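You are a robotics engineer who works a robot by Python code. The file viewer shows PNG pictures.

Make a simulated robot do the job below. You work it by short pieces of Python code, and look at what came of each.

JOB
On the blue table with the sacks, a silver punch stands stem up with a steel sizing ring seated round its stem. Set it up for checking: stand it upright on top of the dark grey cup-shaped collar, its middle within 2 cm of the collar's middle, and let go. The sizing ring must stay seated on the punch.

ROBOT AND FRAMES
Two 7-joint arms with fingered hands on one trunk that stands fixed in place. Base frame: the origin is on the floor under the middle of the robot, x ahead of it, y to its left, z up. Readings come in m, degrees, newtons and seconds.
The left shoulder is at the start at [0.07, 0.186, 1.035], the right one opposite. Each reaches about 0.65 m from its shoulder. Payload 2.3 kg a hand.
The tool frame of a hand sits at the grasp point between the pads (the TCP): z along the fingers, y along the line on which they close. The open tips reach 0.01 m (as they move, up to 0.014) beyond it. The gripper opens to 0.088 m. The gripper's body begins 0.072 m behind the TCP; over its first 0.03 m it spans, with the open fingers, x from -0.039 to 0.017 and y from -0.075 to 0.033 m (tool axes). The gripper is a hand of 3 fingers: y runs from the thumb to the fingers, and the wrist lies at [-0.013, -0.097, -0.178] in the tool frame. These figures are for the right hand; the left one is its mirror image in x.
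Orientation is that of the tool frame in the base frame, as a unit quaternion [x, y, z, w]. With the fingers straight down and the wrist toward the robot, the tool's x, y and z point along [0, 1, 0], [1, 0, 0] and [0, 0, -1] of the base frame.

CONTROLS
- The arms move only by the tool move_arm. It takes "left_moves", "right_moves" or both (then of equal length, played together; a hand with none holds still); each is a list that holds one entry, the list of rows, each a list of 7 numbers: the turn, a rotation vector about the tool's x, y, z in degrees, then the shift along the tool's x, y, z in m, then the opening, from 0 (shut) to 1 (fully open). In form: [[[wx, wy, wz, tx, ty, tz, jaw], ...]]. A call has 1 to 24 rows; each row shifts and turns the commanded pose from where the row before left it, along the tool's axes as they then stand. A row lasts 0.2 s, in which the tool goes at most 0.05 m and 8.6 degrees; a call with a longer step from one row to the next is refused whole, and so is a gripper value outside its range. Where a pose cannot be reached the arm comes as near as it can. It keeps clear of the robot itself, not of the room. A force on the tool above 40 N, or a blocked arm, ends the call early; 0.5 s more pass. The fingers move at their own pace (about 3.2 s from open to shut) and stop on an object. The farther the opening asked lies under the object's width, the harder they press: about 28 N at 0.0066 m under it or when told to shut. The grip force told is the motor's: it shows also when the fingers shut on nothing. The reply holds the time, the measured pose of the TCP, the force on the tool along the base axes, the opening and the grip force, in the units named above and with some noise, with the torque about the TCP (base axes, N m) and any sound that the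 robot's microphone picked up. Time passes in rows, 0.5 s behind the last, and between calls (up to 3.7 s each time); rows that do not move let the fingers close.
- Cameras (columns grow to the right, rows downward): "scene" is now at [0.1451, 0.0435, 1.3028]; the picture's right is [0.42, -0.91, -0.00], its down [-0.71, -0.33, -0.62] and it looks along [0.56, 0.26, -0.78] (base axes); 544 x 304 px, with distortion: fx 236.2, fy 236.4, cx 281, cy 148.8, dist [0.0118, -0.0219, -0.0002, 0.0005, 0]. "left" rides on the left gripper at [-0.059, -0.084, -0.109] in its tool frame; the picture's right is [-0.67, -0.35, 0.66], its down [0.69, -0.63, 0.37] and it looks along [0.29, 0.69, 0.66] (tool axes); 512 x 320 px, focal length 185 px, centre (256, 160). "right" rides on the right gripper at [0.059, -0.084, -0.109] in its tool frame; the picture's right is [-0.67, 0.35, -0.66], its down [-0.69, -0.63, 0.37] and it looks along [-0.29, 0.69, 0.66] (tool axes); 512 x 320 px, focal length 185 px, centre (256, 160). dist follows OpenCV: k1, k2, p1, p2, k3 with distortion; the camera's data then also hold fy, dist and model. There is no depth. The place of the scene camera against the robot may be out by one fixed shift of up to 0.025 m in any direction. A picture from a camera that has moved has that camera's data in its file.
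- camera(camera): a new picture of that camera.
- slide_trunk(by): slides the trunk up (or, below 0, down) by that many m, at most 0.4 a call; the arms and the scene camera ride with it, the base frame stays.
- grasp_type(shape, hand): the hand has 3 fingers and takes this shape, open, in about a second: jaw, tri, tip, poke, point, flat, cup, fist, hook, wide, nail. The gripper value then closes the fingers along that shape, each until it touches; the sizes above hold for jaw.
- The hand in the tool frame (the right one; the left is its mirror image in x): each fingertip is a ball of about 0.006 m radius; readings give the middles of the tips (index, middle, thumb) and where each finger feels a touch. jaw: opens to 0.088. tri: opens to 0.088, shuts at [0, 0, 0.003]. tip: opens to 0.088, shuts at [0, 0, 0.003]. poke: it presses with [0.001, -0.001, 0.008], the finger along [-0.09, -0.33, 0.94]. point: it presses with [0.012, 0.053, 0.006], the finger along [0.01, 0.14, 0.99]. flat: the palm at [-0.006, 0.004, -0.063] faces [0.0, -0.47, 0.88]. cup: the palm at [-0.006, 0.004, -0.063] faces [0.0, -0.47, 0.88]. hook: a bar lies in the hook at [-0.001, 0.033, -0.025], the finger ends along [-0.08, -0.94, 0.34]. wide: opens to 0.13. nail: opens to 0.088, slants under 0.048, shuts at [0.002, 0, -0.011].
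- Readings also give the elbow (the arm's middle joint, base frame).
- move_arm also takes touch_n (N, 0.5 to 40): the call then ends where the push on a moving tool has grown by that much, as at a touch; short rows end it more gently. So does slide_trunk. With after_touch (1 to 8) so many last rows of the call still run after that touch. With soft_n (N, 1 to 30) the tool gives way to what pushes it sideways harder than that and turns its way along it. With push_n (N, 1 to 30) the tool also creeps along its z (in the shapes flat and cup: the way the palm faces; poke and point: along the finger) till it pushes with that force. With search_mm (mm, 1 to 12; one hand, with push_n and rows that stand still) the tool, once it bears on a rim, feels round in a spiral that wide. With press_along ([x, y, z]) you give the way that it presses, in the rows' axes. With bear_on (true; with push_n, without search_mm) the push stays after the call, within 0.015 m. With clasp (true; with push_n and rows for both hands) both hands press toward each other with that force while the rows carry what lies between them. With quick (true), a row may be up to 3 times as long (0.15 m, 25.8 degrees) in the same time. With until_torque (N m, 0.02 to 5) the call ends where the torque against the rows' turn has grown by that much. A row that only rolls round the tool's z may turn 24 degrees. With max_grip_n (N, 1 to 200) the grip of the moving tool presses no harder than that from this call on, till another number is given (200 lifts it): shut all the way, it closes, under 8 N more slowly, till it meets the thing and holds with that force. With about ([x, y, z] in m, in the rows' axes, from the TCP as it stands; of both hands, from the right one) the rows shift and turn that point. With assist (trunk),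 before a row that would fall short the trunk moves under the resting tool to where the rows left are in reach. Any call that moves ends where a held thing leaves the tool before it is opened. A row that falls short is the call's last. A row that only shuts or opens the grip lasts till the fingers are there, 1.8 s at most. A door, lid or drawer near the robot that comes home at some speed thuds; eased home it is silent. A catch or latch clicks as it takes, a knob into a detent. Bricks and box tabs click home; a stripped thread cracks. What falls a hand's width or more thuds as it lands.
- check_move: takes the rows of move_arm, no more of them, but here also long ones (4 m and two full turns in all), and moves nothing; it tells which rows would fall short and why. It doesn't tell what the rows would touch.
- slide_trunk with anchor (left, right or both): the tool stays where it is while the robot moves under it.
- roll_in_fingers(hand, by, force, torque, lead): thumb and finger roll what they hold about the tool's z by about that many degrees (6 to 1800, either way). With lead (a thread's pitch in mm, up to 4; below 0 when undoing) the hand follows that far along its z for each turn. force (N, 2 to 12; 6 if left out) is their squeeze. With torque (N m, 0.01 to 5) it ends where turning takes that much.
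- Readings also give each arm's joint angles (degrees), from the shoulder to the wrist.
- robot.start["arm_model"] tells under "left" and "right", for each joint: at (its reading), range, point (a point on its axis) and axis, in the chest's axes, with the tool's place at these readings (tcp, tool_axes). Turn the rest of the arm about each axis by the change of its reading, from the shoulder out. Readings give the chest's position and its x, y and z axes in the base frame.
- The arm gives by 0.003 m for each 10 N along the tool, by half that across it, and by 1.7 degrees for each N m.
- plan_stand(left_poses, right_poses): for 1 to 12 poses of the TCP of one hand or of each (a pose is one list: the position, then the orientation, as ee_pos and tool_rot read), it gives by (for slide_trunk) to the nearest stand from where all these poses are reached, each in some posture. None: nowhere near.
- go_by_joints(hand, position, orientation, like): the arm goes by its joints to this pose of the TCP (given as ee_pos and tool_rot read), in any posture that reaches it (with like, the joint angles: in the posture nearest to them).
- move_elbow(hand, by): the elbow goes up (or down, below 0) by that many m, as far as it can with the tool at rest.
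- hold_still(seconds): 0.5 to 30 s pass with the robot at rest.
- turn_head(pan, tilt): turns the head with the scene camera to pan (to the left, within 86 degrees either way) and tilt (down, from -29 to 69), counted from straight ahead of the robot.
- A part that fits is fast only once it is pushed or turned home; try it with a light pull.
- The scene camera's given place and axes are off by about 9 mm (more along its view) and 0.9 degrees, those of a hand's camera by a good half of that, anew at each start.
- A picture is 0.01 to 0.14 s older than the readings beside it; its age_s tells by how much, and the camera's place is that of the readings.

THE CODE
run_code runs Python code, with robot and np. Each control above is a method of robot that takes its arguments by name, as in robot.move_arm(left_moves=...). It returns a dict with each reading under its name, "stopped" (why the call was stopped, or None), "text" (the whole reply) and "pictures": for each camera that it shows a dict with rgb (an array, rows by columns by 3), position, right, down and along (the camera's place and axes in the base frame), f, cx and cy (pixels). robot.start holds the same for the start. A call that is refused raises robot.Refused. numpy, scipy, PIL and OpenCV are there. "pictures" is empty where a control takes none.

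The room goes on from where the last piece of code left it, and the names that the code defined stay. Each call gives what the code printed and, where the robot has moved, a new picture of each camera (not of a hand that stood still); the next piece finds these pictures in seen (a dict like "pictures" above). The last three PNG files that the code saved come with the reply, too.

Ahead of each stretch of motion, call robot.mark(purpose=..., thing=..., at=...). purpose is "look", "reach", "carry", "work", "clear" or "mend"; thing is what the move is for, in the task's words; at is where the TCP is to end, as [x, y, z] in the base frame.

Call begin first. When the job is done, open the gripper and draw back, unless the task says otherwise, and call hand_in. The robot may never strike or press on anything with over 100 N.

Request:
begin()

```text
The code runs in /workdir/runs/start0.
time_s: 0.0
left_ee_pos: [0.355, 0.2828, 0.9829]
left_tool_rot: [0.707, 0.708, -0.002, 0.0]
left_ft_force: [-0.6, -0.3, -0.7]
left_ft_torque: [0.02, 0.02, 0.01]
left_opening: 0.0876
left_grip_force: 0.2
left_shape: jaw
left_fingertips: [[-0.0058, 0.0487, 0.0022], [0.0094, 0.0499, 0.0028], [-0.0003, -0.0496, 0.0013]]
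left_joint angles: [161.6, -19.5, -50.3, 123.7, -107.2, 52.2, 93.4]
left_elbow: [0.1542, 0.1248, 1.2395]
right_ee_pos: [0.4542, -0.0294, 1.0758]
right_tool_rot: [0.707, 0.708, -0.001, -0.001]
right_ft_force: [0.9, -0.3, 0.7]
right_ft_torque: [0.0, 0.03, -0.03]
right_opening: 0.0878
right_grip_force: 0.0
right_shape: jaw
right_fingertips: [[0.0052, 0.0482, 0.0022], [-0.009, 0.0496, 0.0029], [0.0001, -0.0496, 0.002]]
right_joint angles: [162.0, -11.8, 21.3, 70.9, -13.4, -54.6, 29.5]
right_elbow: [0.1584, -0.1291, 1.2411]
trunk travel left (down, up): [-0.593, 0.247]
chest position: [0.0045, 0.0006, 1.0362]
chest axes: [[1.0, 0.0, -0.0039], [0.0, 1.0, -0.0012], [0.0039, 0.0012, 1.0]]
head pan, tilt: [25.0, 51.4]
at 0 s; pictures: scene, right, left
```

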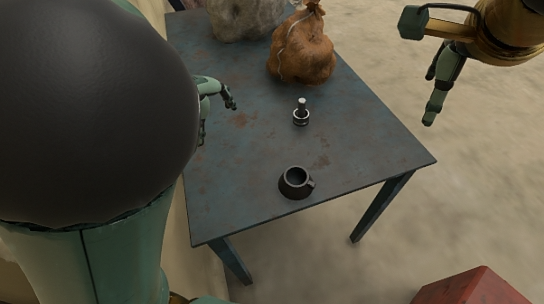

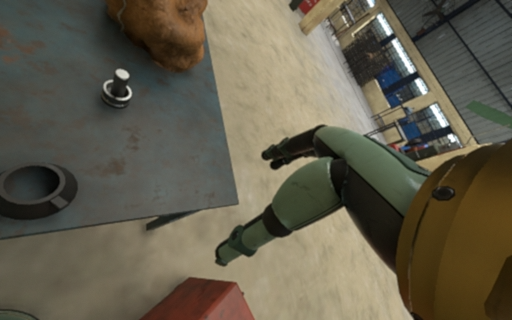

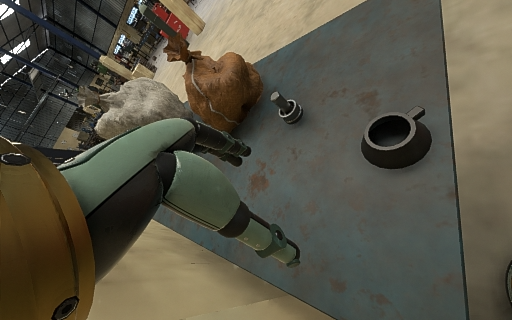

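```python
from PIL import Image
import cv2
print(robot.start.keys())
P=robot.start['pictures']
for k,v in P.items():
    print(k,{a:(b if a!='rgb' else b.shape) for a,b in v.items()})
def crop(p,box,s,name):
    im=Image.fromarray(p['rgb']).crop(box); im=im.resize((im.width*s,im.height*s),Image.BICUBIC); im.save(name)
crop(P['scene'],(260,85,340,210),8,'a.png')
crop(P['left'],(255,75,445,185),6,'b.png')
crop(P['right'],(0,55,150,230),6,'c.png')
print(robot.start['arm_model'])
```

```text
dict_keys(['stopped', 'text', 'time_s', 'left_ee_pos', 'left_tool_rot', 'left_ft_force', 'left_ft_torque', 'left_opening', 'left_grip_force', 'left_shape', 'left_fingertips', 'left_joint angles', 'left_elbow', 'right_ee_pos', 'right_tool_rot', 'right_ft_force', 'right_ft_torque', 'right_opening', 'right_grip_force', 'right_shape', 'right_fingertips', 'right_joint angles', 'right_elbow', 'trunk travel left (down, up)', 'chest position', 'chest axes', 'head pan, tilt', 'pictures', 'arm_model'])
scene {'position': array([0.1451, 0.0435, 1.3028]), 'right': array([ 4.219e-01, -9.066e-01, -5.000e-04]), 'down': array([-0.7106, -0.3303, -0.6212]), 'along': array([ 0.563 ,  0.2625, -0.7836]), 'f': 236.2, 'cx': 281.0, 'cy': 148.8, 'fy': 236.4, 'dist': array([ 0.0118, -0.0219, -0.0002,  0.0005,  0.    ]), 'model': 'radial', 'age_s': 0.101, 'rgb': (304, 544, 3)}
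right {'position': array([0.3703, 0.0284, 1.1863]), 'right': array([ 0.3495, -0.6678,  0.6572]), 'down': array([-0.6299, -0.6867, -0.3628]), 'along': array([ 0.6935, -0.2871, -0.6607]), 'f': 185.4, 'cx': 256.0, 'cy': 160.0, 'age_s': 0.106, 'rgb': (320, 512, 3)}
left {'position': array([0.2713, 0.2252, 1.092 ]), 'right': array([-0.3494, -0.6706, -0.6545]), 'down': array([-0.6307,  0.6849, -0.365 ]), 'along': array([ 0.6929,  0.2852, -0.6621]), 'f': 185.4, 'cx': 256.0, 'cy': 160.0, 'age_s': 0.091, 'rgb': (320, 512, 3)}
{'left': {'at': [161.65, -19.53, -50.27, 123.67, -107.19, 52.18, 93.44], 'range': [[-66.0, 170.0], [-23.0, 147.0], [-147.0, 147.0], [2.0, 144.0], [-164.0, 164.0], [-115.0, 115.0], [-172.0, 172.0]], 'point': [[0.066, 0.131, 0.0001], [0.066, 0.1847, 0.0002], [0.0861, 0.1617, 0.0616], [0.1489, 0.1246, 0.2061], [0.191, 0.1808, 0.1929], [0.2498, 0.2941, 0.1272], [0.2832, 0.2942, 0.0834]], 'axis': [[0.0, -1.0, -0.0012], [-0.9503, -0.0004, 0.3112], [-0.2933, 0.3354, -0.8952], [-0.6643, 0.6019, 0.4432], [-0.4096, -0.7891, 0.4577], [-0.7936, 0.0608, -0.6053], [-0.6065, -0.001, 0.7951]], 'slides': [False, False, False, False, False, False, False], 'tcp': [0.3478, 0.2817, -0.0501], 'tool_axes': [[-0.0001, 1.0, 0.0012], [1.0, 0.0001, 0.0059], [0.0059, 0.0012, -1.0]]}, 'right': {'at': [162.04, -11.77, 21.27, 70.9, -13.35, -54.6, 29.54], 'range': [[-66.0, 170.0], [-23.0, 147.0], [-147.0, 147.0], [2.0, 144.0], [-164.0, 164.0], [-115.0, 115.0], [-172.0, 172.0]], 'point': [[0.066, -0.1334, -0.0002], [0.066, -0.1872, -0.0003], [0.0865, -0.1733, 0.0638], [0.1542, -0.1326, 0.205], [0.216, -0.1037, 0.226], [0.3474, -0.0459, 0.2218], [0.3808, -0.0458, 0.178]], 'axis': [[0.0, -1.0, -0.0012], [0.9524, 0.0004, -0.3047], [0.2983, 0.2029, 0.9327], [-0.4034, 0.9124, -0.0694], [0.915, 0.4023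, -0.0294], [0.3922, -0.8703, 0.2978], [0.6069, 0.0016, -0.7948]], 'slides': [False, False, False, False, False, False, False], 'tcp': [0.4454, -0.0329, 0.0446], 'tool_axes': [[-0.0004, 1.0, 0.0017], [1.0, 0.0004, 0.0064], [0.0064, 0.0017, -1.0]]}}
at 0 s; pictures: a.png, b.png, c.png
```

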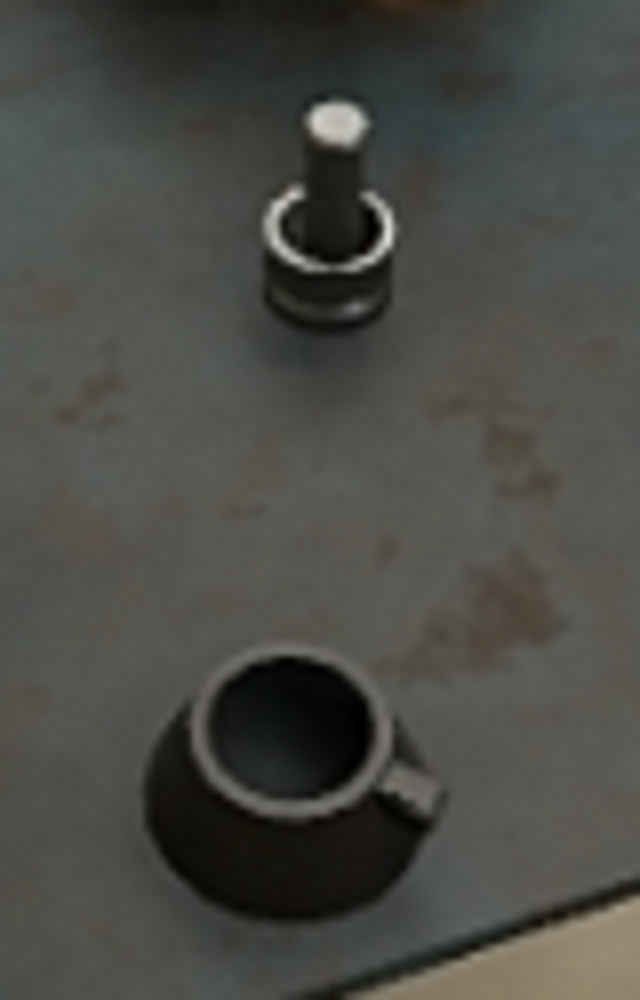

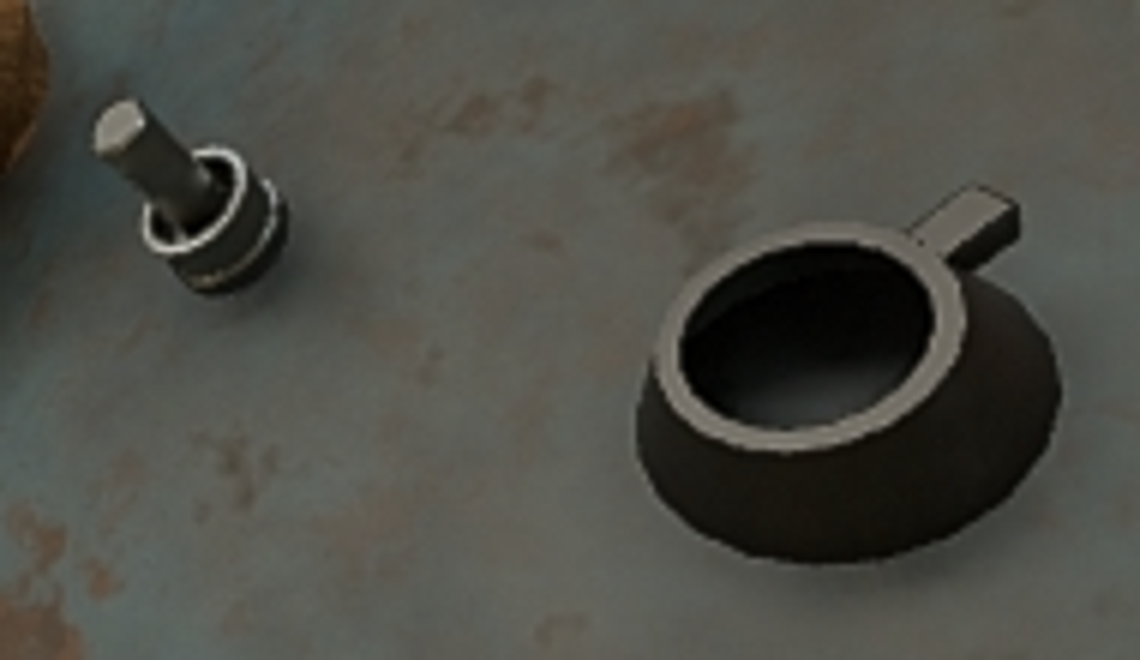

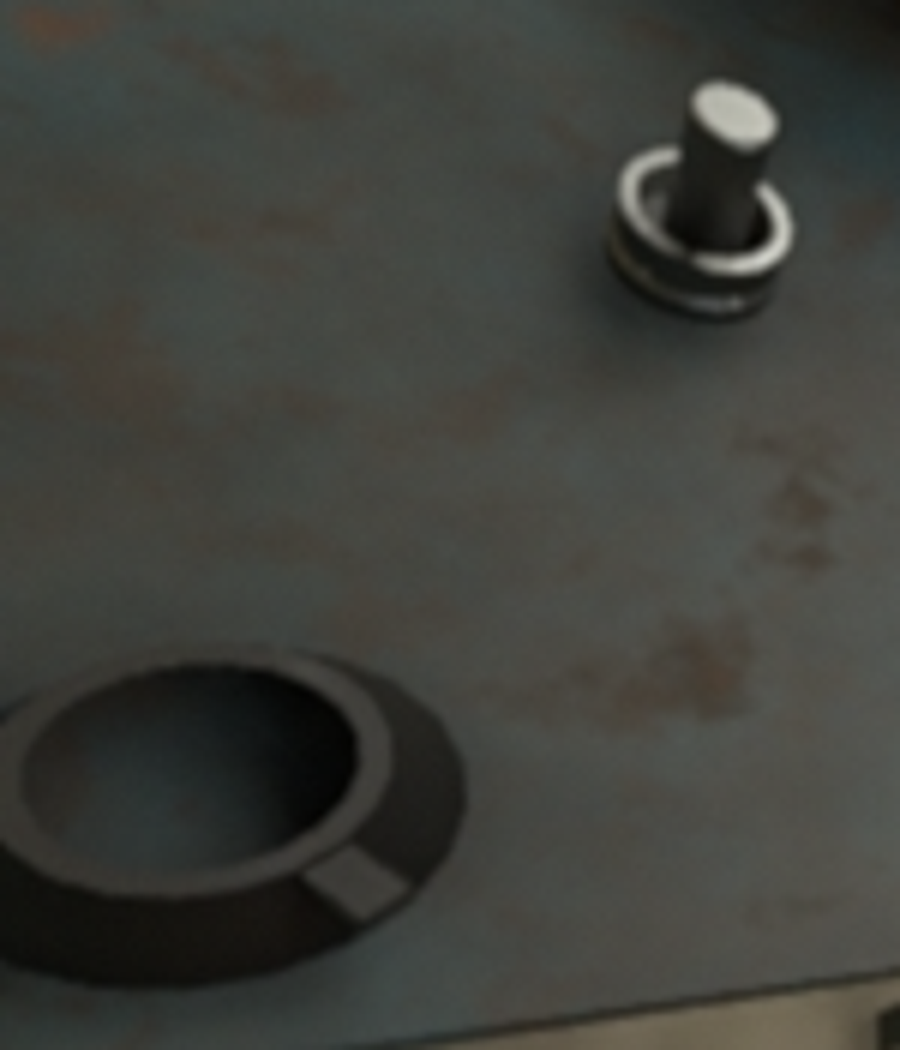

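```python
from scipy.spatial.transform import Rotation as R
from scipy.optimize import least_squares
def ray(p,u,v):
    if 'dist' in p:
        K=np.array([[p['f'],0,p['cx']],[0,p['fy'],p['cy']],[0,0,1]])
        x,y=cv2.undistortPoints(np.array([[[u,v]]],float),K,np.array(p['dist']))[0,0]
    else: x,y=(u-p['cx'])/p['f'],(v-p['cy'])/p['f']
    d=np.array(p['along'])+x*np.array(p['right'])+y*np.array(p['down'])
    return np.array(p['position']),d/np.linalg.norm(d)
def tri(rs):
    A=sum(np.eye(3)-np.outer(d,d) for o,d in rs); b=sum((np.eye(3)-np.outer(d,d))@o for o,d in rs)
    X=np.linalg.solve(A,b); return X,[np.linalg.norm(np.cross(X-o,d)).round(4) for o,d in rs]
def onz(p,u,v,z):
    o,d=ray(p,u,v); return o+d*(z-o[2])/d[2]
def proj(p,X):
    X=np.atleast_2d(X)-p['position']; x=X@p['right']/(X@p['along']); y=X@p['down']/(X@p['along'])
    if 'dist' in p:
        k1,k2,p1,p2,k3=p['dist']; r2=x*x+y*y; g=1+k1*r2+k2*r2*r2
        x,y=x*g+2*p1*x*y+p2*(r2+2*x*x), y*g+p1*(r2+2*y*y)+2*p2*x*y
    return np.stack([p['cx']+p['f']*x,p['cy']+p.get('fy',p['f'])*y],1)
S=lambda x,y:(260+x/8-.5,85+y/8-.5)
L=lambda x,y:(255+x/6-.5,75+y/6-.5)
Rr=lambda x,y:(0+x/6-.5,55+y/6-.5)
for nm,s,l,r in [('stemtop',(336,122),(120,126),(735,116)),('collar',(292,730),(809,337),(185,770)),('tab',(425,797),(985,205),(375,897)),('ringtop',(330,226),(195,200),(705,211)),('rust',(528,615),(700,125),(713,685))]:
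    rs=[ray(P['scene'],*S(*s)),ray(P['left'],*L(*l)),ray(P['right'],*Rr(*r))]
    print(nm,tri(rs),tri(rs[1:]))
print(tri([ray(P['scene'],437,161),ray(P['right'],238,204)]))
```

```text
stemtop (array([0.63858937, 0.21415317, 0.84862015]), [np.float64(0.0162), np.float64(0.0071), np.float64(0.01)]) (array([0.63568842, 0.21528209, 0.83996695]), [np.float64(0.0027), np.float64(0.0027)])
collar (array([0.4212839 , 0.14020594, 0.81402271]), [np.float64(0.013), np.float64(0.0101), np.float64(0.0046)]) (array([0.41922289, 0.14191969, 0.79860032]), [np.float64(0.0002), np.float64(0.0002)])
tab (array([0.42071813, 0.09623408, 0.80870792]), [np.float64(0.012), np.float64(0.0094), np.float64(0.0041)]) (array([0.41870415, 0.09615615, 0.79436566]), [np.float64(0.0004), np.float64(0.0004)])
ringtop (array([0.63456174, 0.21282867, 0.80243304]), [np.float64(0.0166), np.float64(0.0083), np.float64(0.0095)]) (array([0.63339974, 0.21497171, 0.79113932]), [np.float64(0.0025), np.float64(0.0025)])
rust (array([0.5195187 , 0.0930763 , 0.77236435]), [np.float64(0.0148), np.float64(0.0104), np.float64(0.0055)]) (array([0.51923615, 0.09341163, 0.75678442]), [np.float64(0.0001), np.float64(0.0001)])
(array([ 0.58535328, -0.14146505,  0.85066922]), [np.float64(0.0094), np.float64(0.0094)])
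at 0 s; pictures: none, as the robot has not moved
```

```python
def circ(p,pts,z):
    X=np.array([onz(p,*q,z)[:2] for q in pts])
    f=least_squares(lambda c:np.linalg.norm(X-c[:2],axis=1)-c[2],[*X.mean(0),0.02]); return f.x.round(4),np.abs(f.fun).max().round(4)
pl,pr,ps=P['left'],P['right'],P['scene']
print('in L',circ(pl,[L(*q) for q in [(680,355),(720,288),(790,248),(860,243),(925,285),(934,320),(890,390),(790,428),(710,410)]],.7986))
print('out L',circ(pl,[L(*q) for q in [(654,360),(700,275),(790,226),(870,224),(965,310),(905,405),(790,452),(690,425)]],.7986))
print('in R',circ(pr,[Rr(*q) for q in [(22,780),(80,700),(200,664),(310,685),(357,750),(300,840),(160,880),(50,845)]],.7986))
print('bot L',circ(pl,[L(*q) for q in [(637,430),(690,520),(820,565),(950,530),(1040,445),(1060,380),(1020,300)]],.757))
print('bot R',circ(pr,[Rr(*q) for q in [(0,955),(150,987),(300,960),(420,885),(467,790),(420,700)]],.757))
print('ring out L',circ(pl,[L(*q) for q in [(142,225),(160,252),(200,243),(240,205),(246,170),(220,146)]],.791))
print('ring out R',circ(pr,[Rr(*q) for q in [(617,190),(640,155),(670,147),(792,225),(780,258),(730,275),(660,250)]],.791))
print('stem L',circ(pl,[L(*q) for q in [(94,140),(103,112),(130,98),(146,113),(135,140),(108,154)]],.84))
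print('stem R',circ(pr,[Rr(*q) for q in [(692,100),(720,82),(760,95),(778,125),(750,150),(708,132)]],.84))
print('base L',circ(pl,[L(*q) for q in [(185,285),(215,296),(255,280),(283,245),(290,215)]],.757))
print('base R',circ(pr,[Rr(*q) for q in [(608,250),(640,295),(700,320),(745,318),(772,298)]],.757))
for k in ['left','right','scene']:
    ims=[robot.camera(camera=k)['pictures'][k] for i in range(8)]
    m=np.mean([i['rgb'].astype(float) for i in ims],0)
    P[k+'m']=dict(ims[-1],rgb=np.clip(255*(m/255)**0.6,0,255).astype(np.uint8))
crop(P['leftm'],(262,83,312,133),18,'a.png')
crop(P['rightm'],(92,62,142,117),18,'b.png')
crop(P['leftm'],(355,98,440,175),12,'c.png')
```

```text
in L (array([0.4211, 0.1424, 0.0255]), np.float64(0.0012))
out L (array([0.4218, 0.1427, 0.0313]), np.float64(0.001))
in R (array([0.4213, 0.1407, 0.0255]), np.float64(0.0007))
bot L (array([0.4226, 0.1416, 0.0461]), np.float64(0.001))
bot R (array([0.4226, 0.1427, 0.0452]), np.float64(0.0004))
ring out L (array([0.638 , 0.2167, 0.0248]), np.float64(0.0008))
ring out R (array([0.6322, 0.2126, 0.025 ]), np.float64(0.0007))
stem L (array([0.6402, 0.2168, 0.0128]), np.float64(0.0015))
stem R (array([0.6336, 0.2127, 0.0123]), np.float64(0.001))
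base L (array([0.6411, 0.2169, 0.0271]), np.float64(0.0003))
base R (array([0.6345, 0.2139, 0.0252]), np.float64(0.0001))
at 0 s; pictures: a.png, b.png, c.png
```

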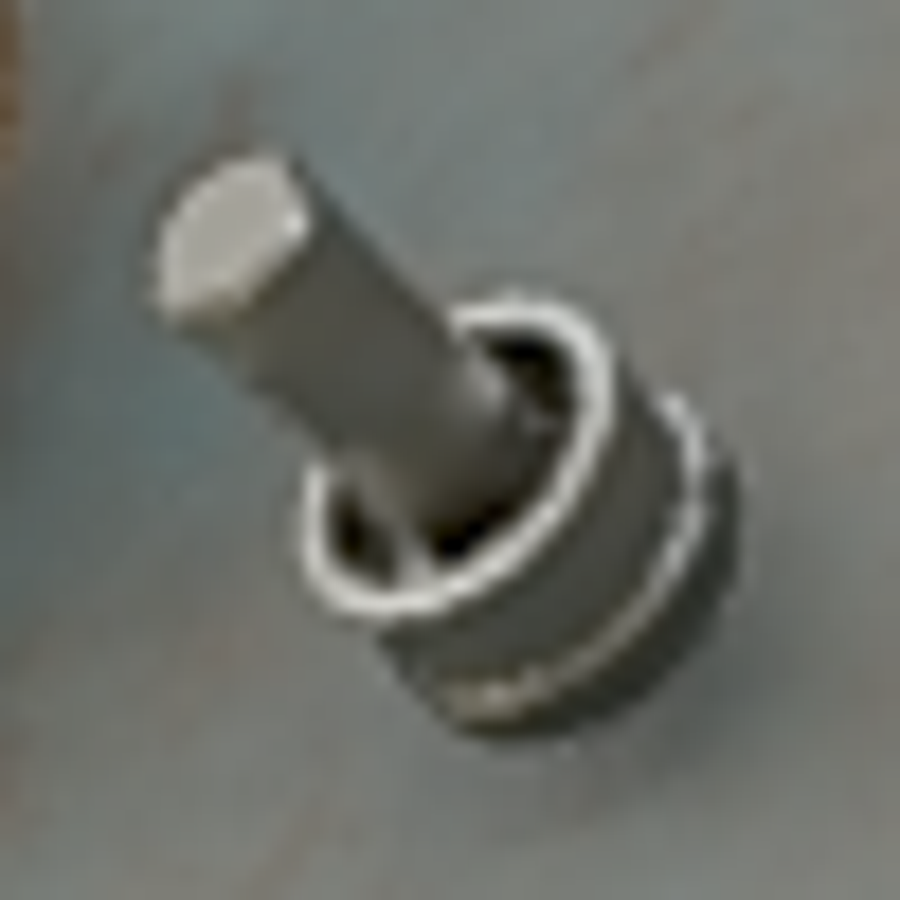

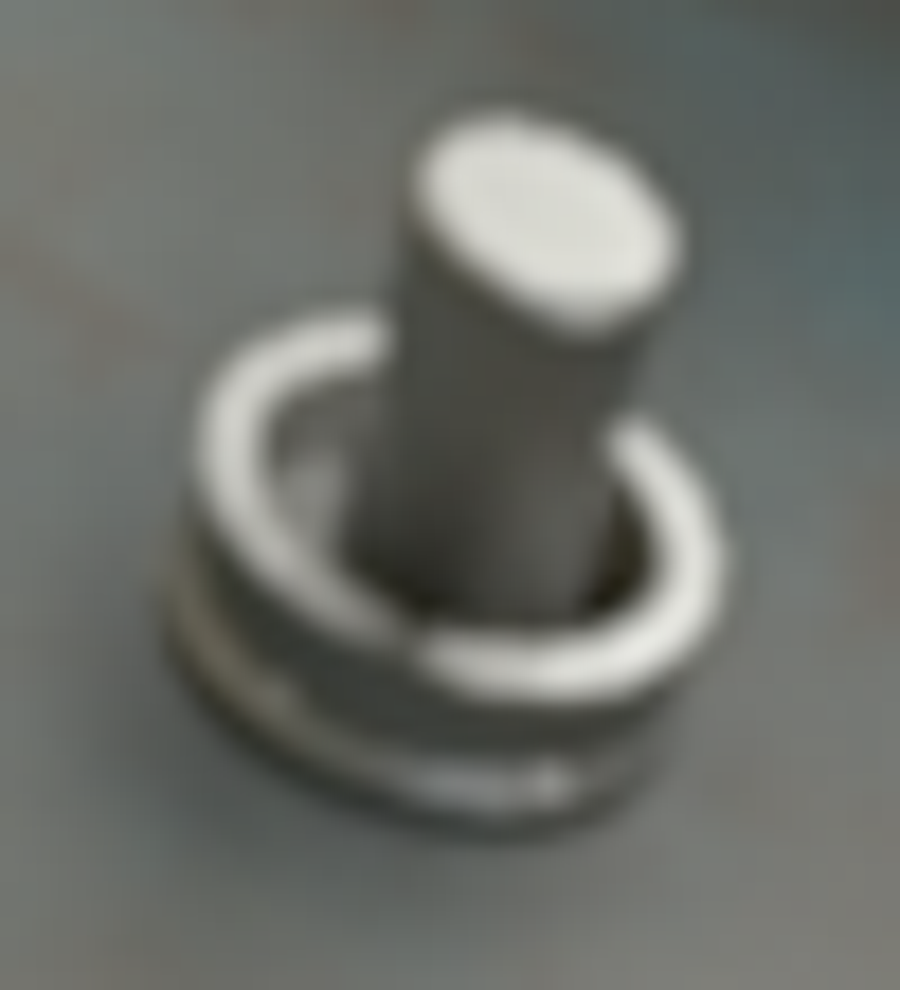

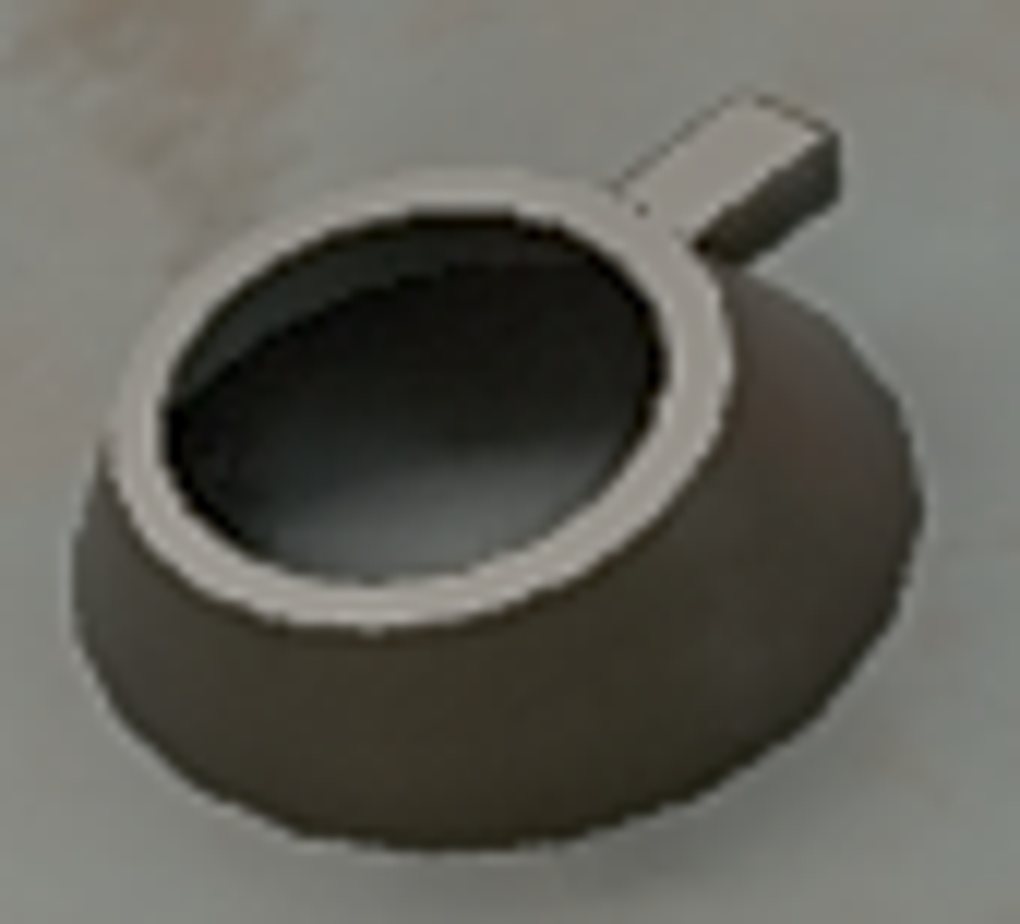

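```python
Rdown=R.from_matrix(np.array([[0,1,0],[1,0,0],[0,0,-1]]).T)
def ori(yaw,tilt): return R.from_euler('z',yaw,degrees=True)*Rdown*R.from_euler('y',-tilt,degrees=True)
print(ori(50,40).as_matrix().round(2), ori(50,40).apply([0.013,-0.097,-0.178]))
def rows_from(poses,p0,r0,jaws):
    rows=[]
    for (p,r),j in zip(poses,np.broadcast_to(jaws,len(poses))):
        rows.append([*map(float,(r0.inv()*r).as_rotvec(degrees=True)),*map(float,r0.inv().apply(np.array(p)-p0)),float(j)]); p0,r0=np.array(p),r
    return [rows]
p0=np.array(robot.start['left_ee_pos']); r0=R.from_quat(robot.start['left_tool_rot'])
G=np.array([0.638,0.215,0.82]); C=np.array([0.422,0.135,0.862])
for yaw,tilt in [(0,0),(35,25),(45,30),(45,35),(50,40),(55,45),(40,45),(60,55)]:
    r=ori(yaw,tilt); z=r.apply([0,0,1])
    poses=[(G-0.07*z,r),(G,r),(G+[0,0,0.07],r),(C+[0,0,0.03],r),(C,r),(C-0.08*z,r)]
    print(yaw,tilt,robot.check_move(left_moves=rows_from(poses,p0,r0,1))['text'])
print('sack',[onz(pr,*q,0.757).round(3) for q in [(170,72),(190,70),(140,50),(110,20)]],[onz(pl,*q,0.757).round(3) for q in [(262,90),(250,112),(232,130)]])
```

```text
[[-0.59  0.64  0.49]
 [ 0.49  0.77 -0.41]
 [-0.64  0.   -0.77]] [-0.157627    0.00564025  0.12799967]
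0 0 left hand would fall short: row 1, 2, 3 (row 1: the arm is stretched; short by 0.036 m and 0.0 degrees; another posture of the arm reaches the last pose; with assist the robot looks for a place from which the rows are in reach)
left fingertips at the last pose, as now bent (base frame): [[0.47, 0.13, 0.939], [0.471, 0.144, 0.938], [0.371, 0.135, 0.94]]
35 25 left hand would fall short: row 1, 2, 3, 4 (row 1: joint 7 at its end (1 is at the shoulder); short by 0.016 m and 2.0 degrees; another posture of the arm reaches the last pose; with assist the robot looks for a place from which the rows are in reach)
left fingertips at the last pose, as now bent (base frame): [[0.445, 0.186, 0.934], [0.439, 0.197, 0.927], [0.361, 0.134, 0.933]]
45 30 left hand would fall short: row 1, 2, 3, 4 (row 1: joint 7 at its end (1 is at the shoulder); short by 0.012 m and 2.0 degrees; another posture of the arm reaches the last pose; with assist the robot looks for a place from which the rows are in reach)
left fingertips at the last pose, as now bent (base frame): [[0.431, 0.194, 0.931], [0.424, 0.203, 0.923], [0.358, 0.128, 0.929]]
45 35 left hand would fall short: row 2, 3, 4, 6 (row 2: joint 7 at its end (1 is at the shoulder); short by 0.024 m and 0.0 degrees; the last pose is in reach with the trunk moved by -0.05 m; with assist the robot looks for a place from which the rows are in reach)
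left fingertips at the last pose, as now bent (base frame): [[0.427, 0.199, 0.928], [0.42, 0.207, 0.919], [0.354, 0.132, 0.926]]
50 40 left hand would fall short: row 4, 6 (row 4: the arm would meet the robot's body; short by 0.157 m and 0.0 degrees; the last pose is in reach with the trunk moved by -0.1 m; with assist the robot looks for a place from which the rows are in reach)
left fingertips at the last pose, as now bent (base frame): [[0.417, 0.203, 0.924], [0.41, 0.21, 0.914], [0.35, 0.13, 0.921]]
55 45 left hand would fall short: row 4, 6 (row 4: the arm would meet the robot's body; short by 0.149 m and 0.0 degrees; the last pose is in reach with the trunk moved by -0.15 m; with assist the robot looks for a place from which the rows are in reach)
left fingertips at the last pose, as now bent (base frame): [[0.407, 0.205, 0.92], [0.4, 0.211, 0.909], [0.347, 0.127, 0.917]]
40 45 left hand would fall short: row 6 (row 6: joint 4 at its end (1 is at the shoulder); short by 0.055 m and 0.0 degrees; the last pose is in reach with the trunk moved by -0.1 m; with assist the robot looks for a place from which the rows are in reach)
left fingertips at the last pose, as now bent (base frame): [[0.426, 0.206, 0.92], [0.42, 0.214, 0.909], [0.347, 0.146, 0.917]]
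60 55 left hand would fall short: row 6 (row 6: joint 4 at its end (1 is at the shoulder); short by 0.063 m and 0.0 degrees; the last pose is in reach with the trunk moved by 0.15 m; with assist the robot looks for a place from which the rows are in reach)
left fingertips at the last pose, as now bent (base frame): [[0.393, 0.208, 0.91], [0.387, 0.213, 0.898], [0.34, 0.124, 0.906]]
sack [array([0.82 , 0.217, 0.757]), array([0.893, 0.198, 0.757]), array([0.796, 0.298, 0.757]), array([0.795, 0.388, 0.757])] [array([0.836, 0.228, 0.757]), array([0.803, 0.305, 0.757]), array([0.814, 0.394, 0.757])]
at 0 s; pictures: scene
```

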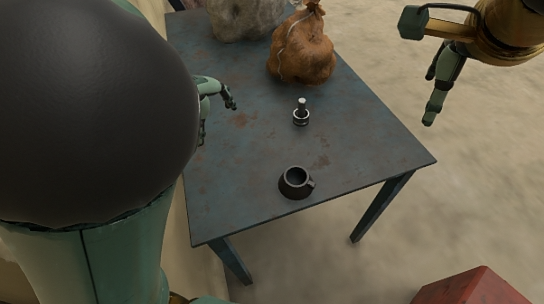

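```python
AM=robot.start['arm_model']['left']; chest=np.array(robot.start['chest position']); CA=np.array(robot.start['chest axes']).T
q0=np.array(AM['at']); lim=np.array(AM['range']); pts=np.array(AM['point']); axs=np.array(AM['axis'])
def fk(q,dz=0):
    Rm=np.eye(3); t=np.zeros(3); J=[]
    for i in range(7):
        J.append(Rm@pts[i]+t)
        Ri=R.from_rotvec(axs[i]*np.radians(q[i]-q0[i])).as_matrix()
        t=Rm@(pts[i]-Ri@pts[i])+t; Rm=Rm@Ri
    c=chest+[0,0,dz]
    return CA@(Rm@np.array(AM['tcp'])+t)+c, R.from_matrix(CA@Rm@np.array(AM['tool_axes']).T), np.array(J)@CA.T+c
print(fk(q0))
for yaw,tilt in [(20,35),(30,35),(20,40),(30,40),(40,40),(25,45),(35,45),(45,45),(40,50),(50,50)]:
  for dy in [0,-20]:
    r=ori(yaw,tilt); z=r.apply([0,0,1]); r2=ori(yaw+dy,tilt); z2=r2.apply([0,0,1])
    poses=[(G-0.07*z,r),(G,r),(G+[-0.02,0,0.07],r),(C+[0,0,0.03],r2),(C,r2),(C-0.04*z2+[0,0,0.03],r2),(C-0.05*z2+[0,0.06,0.08],r2)]
    print(yaw,tilt,dy,robot.check_move(left_moves=rows_from(poses,p0,r0,1))['text'].split('\n')[0][:170])
```

```text
(array([0.35210461, 0.28223988, 0.98440554]), Rotation.from_matrix(array([[-1.01198554e-04,  9.99997995e-01,  1.99988851e-03],
                            [ 9.99999995e-01,  1.01198176e-04,  2.90307284e-07],
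                            [ 8.79216329e-08,  1.99988853e-03, -9.99998000e-01]])), array([[0.07050039, 0.13160012, 1.0358854 ],
       [0.07050078, 0.18530024, 1.03592096],
       [0.09084024, 0.16237392, 1.09727017],
       [0.15420379, 0.12544732, 1.24156977],
       [0.19625231, 0.18163148, 1.22813814],
       [0.25479608, 0.29485264, 1.16207286],
       [0.28802526, 0.29490008, 1.11814248]]))
20 35 0 left hand would fall short: row 1, 2 (row 1: joint 7 at its end (1 is at the shoulder); short by 0.008 m and 1.0 degrees; another posture of the arm reaches the last pose
20 35 -20 left hand would fall short: row 1, 2 (row 1: joint 7 at its end (1 is at the shoulder); short by 0.008 m and 1.0 degrees; another posture of the arm reaches the last pose
30 35 0 every row is in reach
30 35 -20 every row is in reach
20 40 0 left hand would fall short: row 1, 2 (row 1: the arm is stretched; short by 0.009 m and 1.0 degrees; another posture of the arm reaches the last pose; with assist the rob
20 40 -20 left hand would fall short: row 1, 2 (row 1: the arm is stretched; short by 0.009 m and 1.0 degrees; another posture of the arm reaches the last pose; with assist the rob
30 40 0 every row is in reach
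30 40 -20 every row is in reach
40 40 0 left hand would fall short: row 4 (row 4: the arm would meet the robot's body; short by 0.064 m and 0.0 degrees; another posture of the arm reaches the last pose; with as
40 40 -20 every row is in reach
25 45 0 left hand would fall short: row 2 (row 2: the arm is stretched; short by 0.019 m and 0.0 degrees; another posture of the arm reaches the last pose; with assist the robot 
25 45 -20 left hand would fall short: row 2 (row 2: the arm is stretched; short by 0.019 m and 0.0 degrees; another posture of the arm reaches the last pose; with assist the robot 
35 45 0 every row is in reach
35 45 -20 every row is in reach
45 45 0 left hand would fall short: row 6, 7 (row 6: joint 4 at its end (1 is at the shoulder); short by 0.033 m and 0.0 degrees; another posture of the arm reaches the last pose
45 45 -20 every row is in reach
40 50 0 left hand would fall short: row 6, 7 (row 6: joint 4 at its end (1 is at the shoulder); short by 0.037 m and 0.0 degrees; another posture of the arm reaches the last pose
40 50 -20 every row is in reach
50 50 0 left hand would fall short: row 6, 7 (row 6: joint 4 at its end (1 is at the shoulder); short by 0.044 m and 0.0 degrees; the last pose is in reach with the trunk moved b
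50 50 -20 every row is in reach
at 0 s; pictures: scene
```

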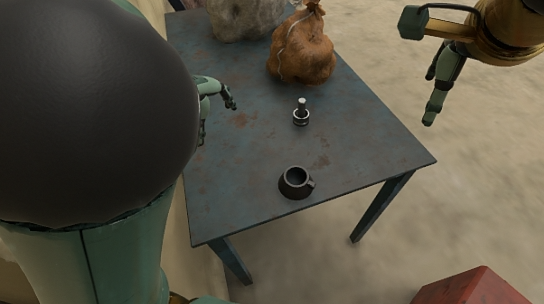

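```python
from scipy.spatial.transform import Slerp
def ease(n): 
    t=np.arange(1,n+1)/n; return (1-np.cos(np.pi*t))/2
def bez(cp,s):
    cp=[np.array(c,float) for c in cp]
    while len(cp)>1: cp=[a*(1-s)+b*s for a,b in zip(cp[:-1],cp[1:])]
    return cp[0]
def path(cp,ra,rb,n):
    sl=Slerp([0,1],R.concatenate([ra,rb])); return [(bez(cp,s),sl(min(s,1))) for s in ease(n)]
rg=ori(38,40); zg=rg.apply([0,0,1])
G=np.array([0.636,0.215,0.82]); pre=G-0.07*zg
ps_=path([p0,(p0+pre)/2+[0.03,0.015,0.01],pre],r0,rg,13)
chk=robot.check_move(left_moves=rows_from(ps_+[(G+0.008*zg+[0.004,0,0],rg),(G+[-0.02,0,0.07],rg),(C+[0,0,0.03],ori(18,40)),(C,ori(18,40))],p0,r0,1))['text']; print(chk)
if chk.startswith('every'):
    robot.mark(purpose='reach',thing='silver punch',at=G.tolist())
    o=robot.move_arm(left_moves=rows_from(ps_,p0,r0,np.linspace(1,0.75,13))); print(o['text'])
    cmd=(pre,rg)
```

```text
every row is in reach
left fingertips at the last pose, as now bent (base frame): [[0.469, 0.145, 0.863], [0.467, 0.155, 0.853], [0.374, 0.119, 0.86]]
time_s: 3.9
left_ee_pos: [0.608, 0.2518, 0.8742]
left_tool_rot: [0.414, 0.843, -0.149, 0.309]
left_ft_force: [0.3, -0.1, -0.2]
left_ft_torque: [-0.01, -0.01, 0.01]
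left_opening: 0.0649
left_grip_force: 0.0
left_shape: jaw
left_fingertips: [[-0.0052, 0.0392, 0.0032], [0.0086, 0.0396, 0.0036], [-0.0002, -0.0395, 0.0019]]
left_joint angles: [113.4, 0.2, -29.6, 65.8, -72.5, 29.0, 138.5]
left_elbow: [0.289, 0.197, 1.1063]
right_ee_pos: [0.4541, -0.0296, 1.076]
right_tool_rot: [0.707, 0.708, -0.001, 0.0]
right_ft_force: [0.4, -0.1, 0.2]
right_ft_torque: [0.01, 0.01, -0.01]
right_opening: 0.0878
right_grip_force: 0.1
right_shape: jaw
right_fingertips: [[0.0052, 0.0482, 0.0022], [-0.009, 0.0496, 0.0029], [0.0001, -0.0496, 0.002]]
right_joint angles: [162.6, -11.7, 21.3, 71.4, -13.3, -54.6, 29.5]
right_elbow: [0.1572, -0.1315, 1.2407]
left joints allow a turn about the tool's z of: [50.0, 0.0]
trunk travel left (down, up): [-0.593, 0.247]
chest position: [0.005, 0.0017, 1.0356]
chest axes: [[1.0, 0.0, -0.0054], [0.0, 1.0, -0.0015], [0.0054, 0.0015, 1.0]]
head pan, tilt: [25.0, 51.4]
at 4 s; pictures: scene, left
```

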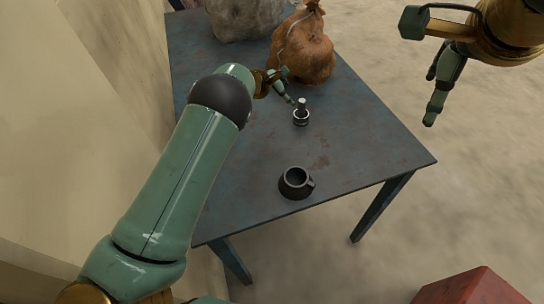

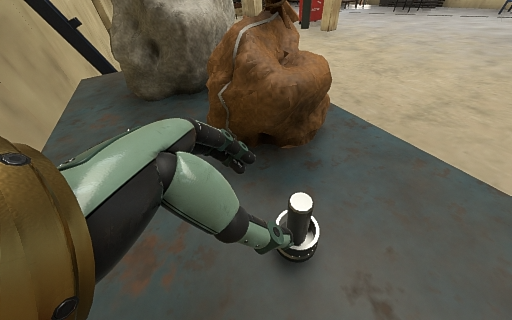

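```python
def shot(k,n=6,g=0.7):
    ims=[robot.camera(camera=k)['pictures'][k] for i in range(n)]
    m=np.mean([i['rgb'].astype(float) for i in ims],0)
    d=dict(ims[-1],rgb=np.clip(255*(m/255)**g,0,255).astype(np.uint8),raw=m)
    for a in ['position','right','down','along']: d[a]=np.mean([i[a] for i in ims],0)
    return d
Q={k:shot(k) for k in ['left','right','scene']}
for k in Q: print(k,[Q[k][a].round(4) for a in ['position','right','down','along']])
crop(Q['left'],(255,185,335,270),12,'a.png')
crop(Q['right'],(70,10,170,120),9,'b.png')
Image.fromarray(Q['right']['rgb']).resize((1024,640),Image.BICUBIC).save('c.png')
```

```text
left [array([0.5263, 0.2205, 0.9946]), array([ 0.2977, -0.9521, -0.0705]), array([-0.6723, -0.1566, -0.7236]), array([ 0.6779,  0.2628, -0.6866])]
right [array([0.3703, 0.0283, 1.1866]), array([ 0.3502, -0.6671,  0.6575]), array([-0.6303, -0.6871, -0.3614]), array([ 0.6928, -0.2879, -0.6611])]
scene [array([0.1471, 0.0438, 1.3025]), array([ 4.219e-01, -9.066e-01, -9.000e-04]), array([-0.7116, -0.3305, -0.6201]), array([ 0.5619,  0.2623, -0.7846])]
at 4 s; pictures: a.png, b.png, c.png
```

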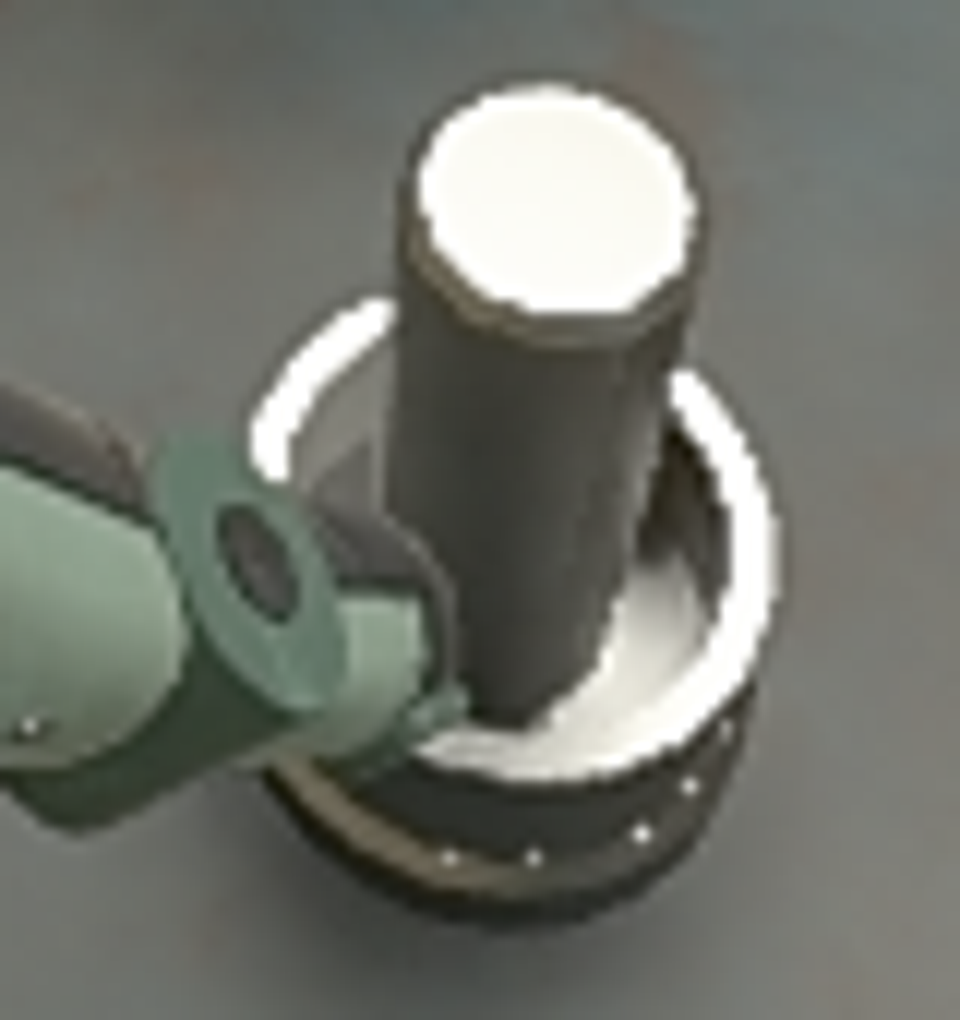

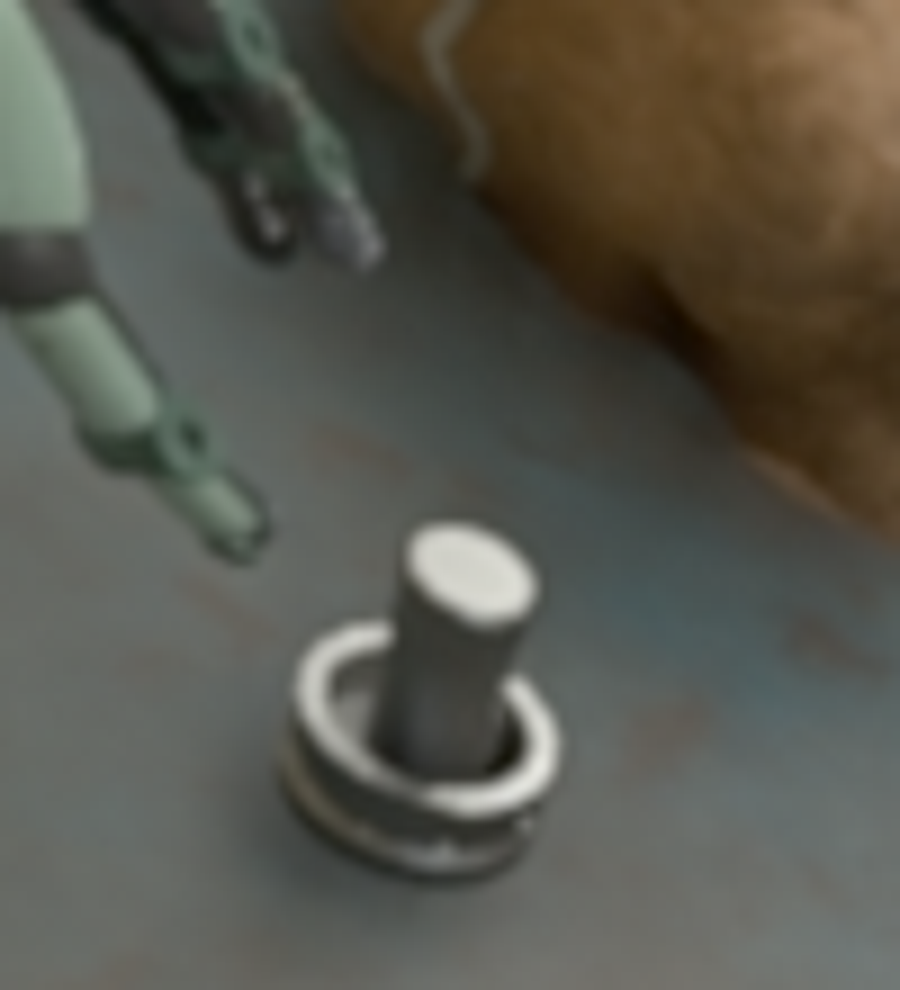

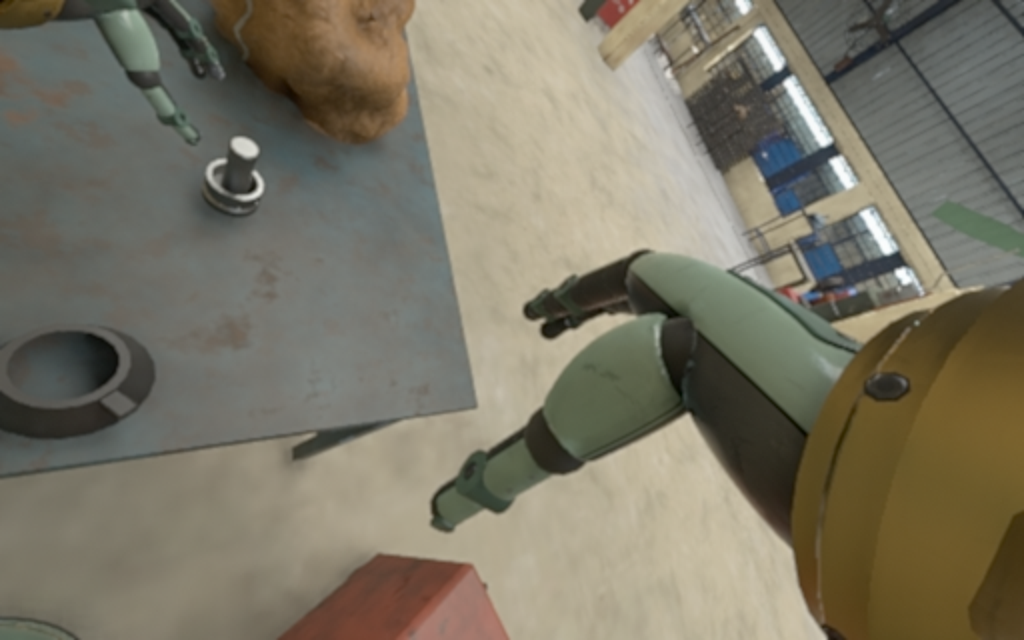

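```python
def ortho(p,z,res=0.002,box=(0.33,0.85,-0.1,0.55)):
    xs=np.arange(box[0],box[1],res); ys=np.arange(box[2],box[3],res)
    X,Y=np.meshgrid(xs,ys); W=np.stack([X.ravel(),Y.ravel(),np.full(X.size,z)],1)
    uv=proj(p,W); uv[(W-p['position'])@p['along']<0.02]=-99
    uv=uv.reshape(*X.shape,2).astype(np.float32)
    return cv2.remap(p['rgb'],uv[...,0],uv[...,1],cv2.INTER_CUBIC)
V={'L0':P['leftm'],'L1':Q['left'],'R1':Q['right'],'S1':Q['scene']}
O={k:ortho(v,0.757) for k,v in V.items()}
Image.fromarray(np.hstack(list(O.values()))).resize((1560,488)).save('a.png')
def tips(o,h): return np.array(o[h+'_ee_pos'])+R.from_quat(o[h+'_tool_rot']).apply(o[h+'_fingertips'])
def over(p,Xs,box,s,name=None,r=3):
    im=np.array(Image.fromarray(p['rgb']).crop(box).resize(((box[2]-box[0])*s,(box[3]-box[1])*s),Image.BICUBIC))
    for u,v in proj(p,Xs): cv2.circle(im,(int(round((u+.5-box[0])*s)),int(round((v+.5-box[1])*s))),r,(255,0,0),-1)
    if name: Image.fromarray(im).save(name)
    return im
o1=o
over(V['L1'],tips(o,'left'),(200,120,320,270),7,'b.png')
Image.fromarray(np.hstack([over(V['R1'],tips(o,'left'),(70,10,140,90),9),over(V['S1'],tips(o,'left'),(255,50,325,130),9)])).save('c.png')
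L1=lambda x,y:(255+x/12-.5,185+y/12-.5)
print(tri([ray(V['L0'],262+232/18-.5,83+228/18-.5),ray(V['L1'],*L1(556,200))]))
print(tri([ray(V['R1'],70+472/9-.5,10+572/9-.5),ray(V['L1'],*L1(556,200))]))
```

```text
(array([0.62706848, 0.2184513 , 0.8494424 ]), [np.float64(0.0017), np.float64(0.0017)])
(array([0.64277923, 0.22003746, 0.82759894]), [np.float64(0.0004), np.float64(0.0004)])
at 4 s; pictures: a.png, b.png, c.png
```

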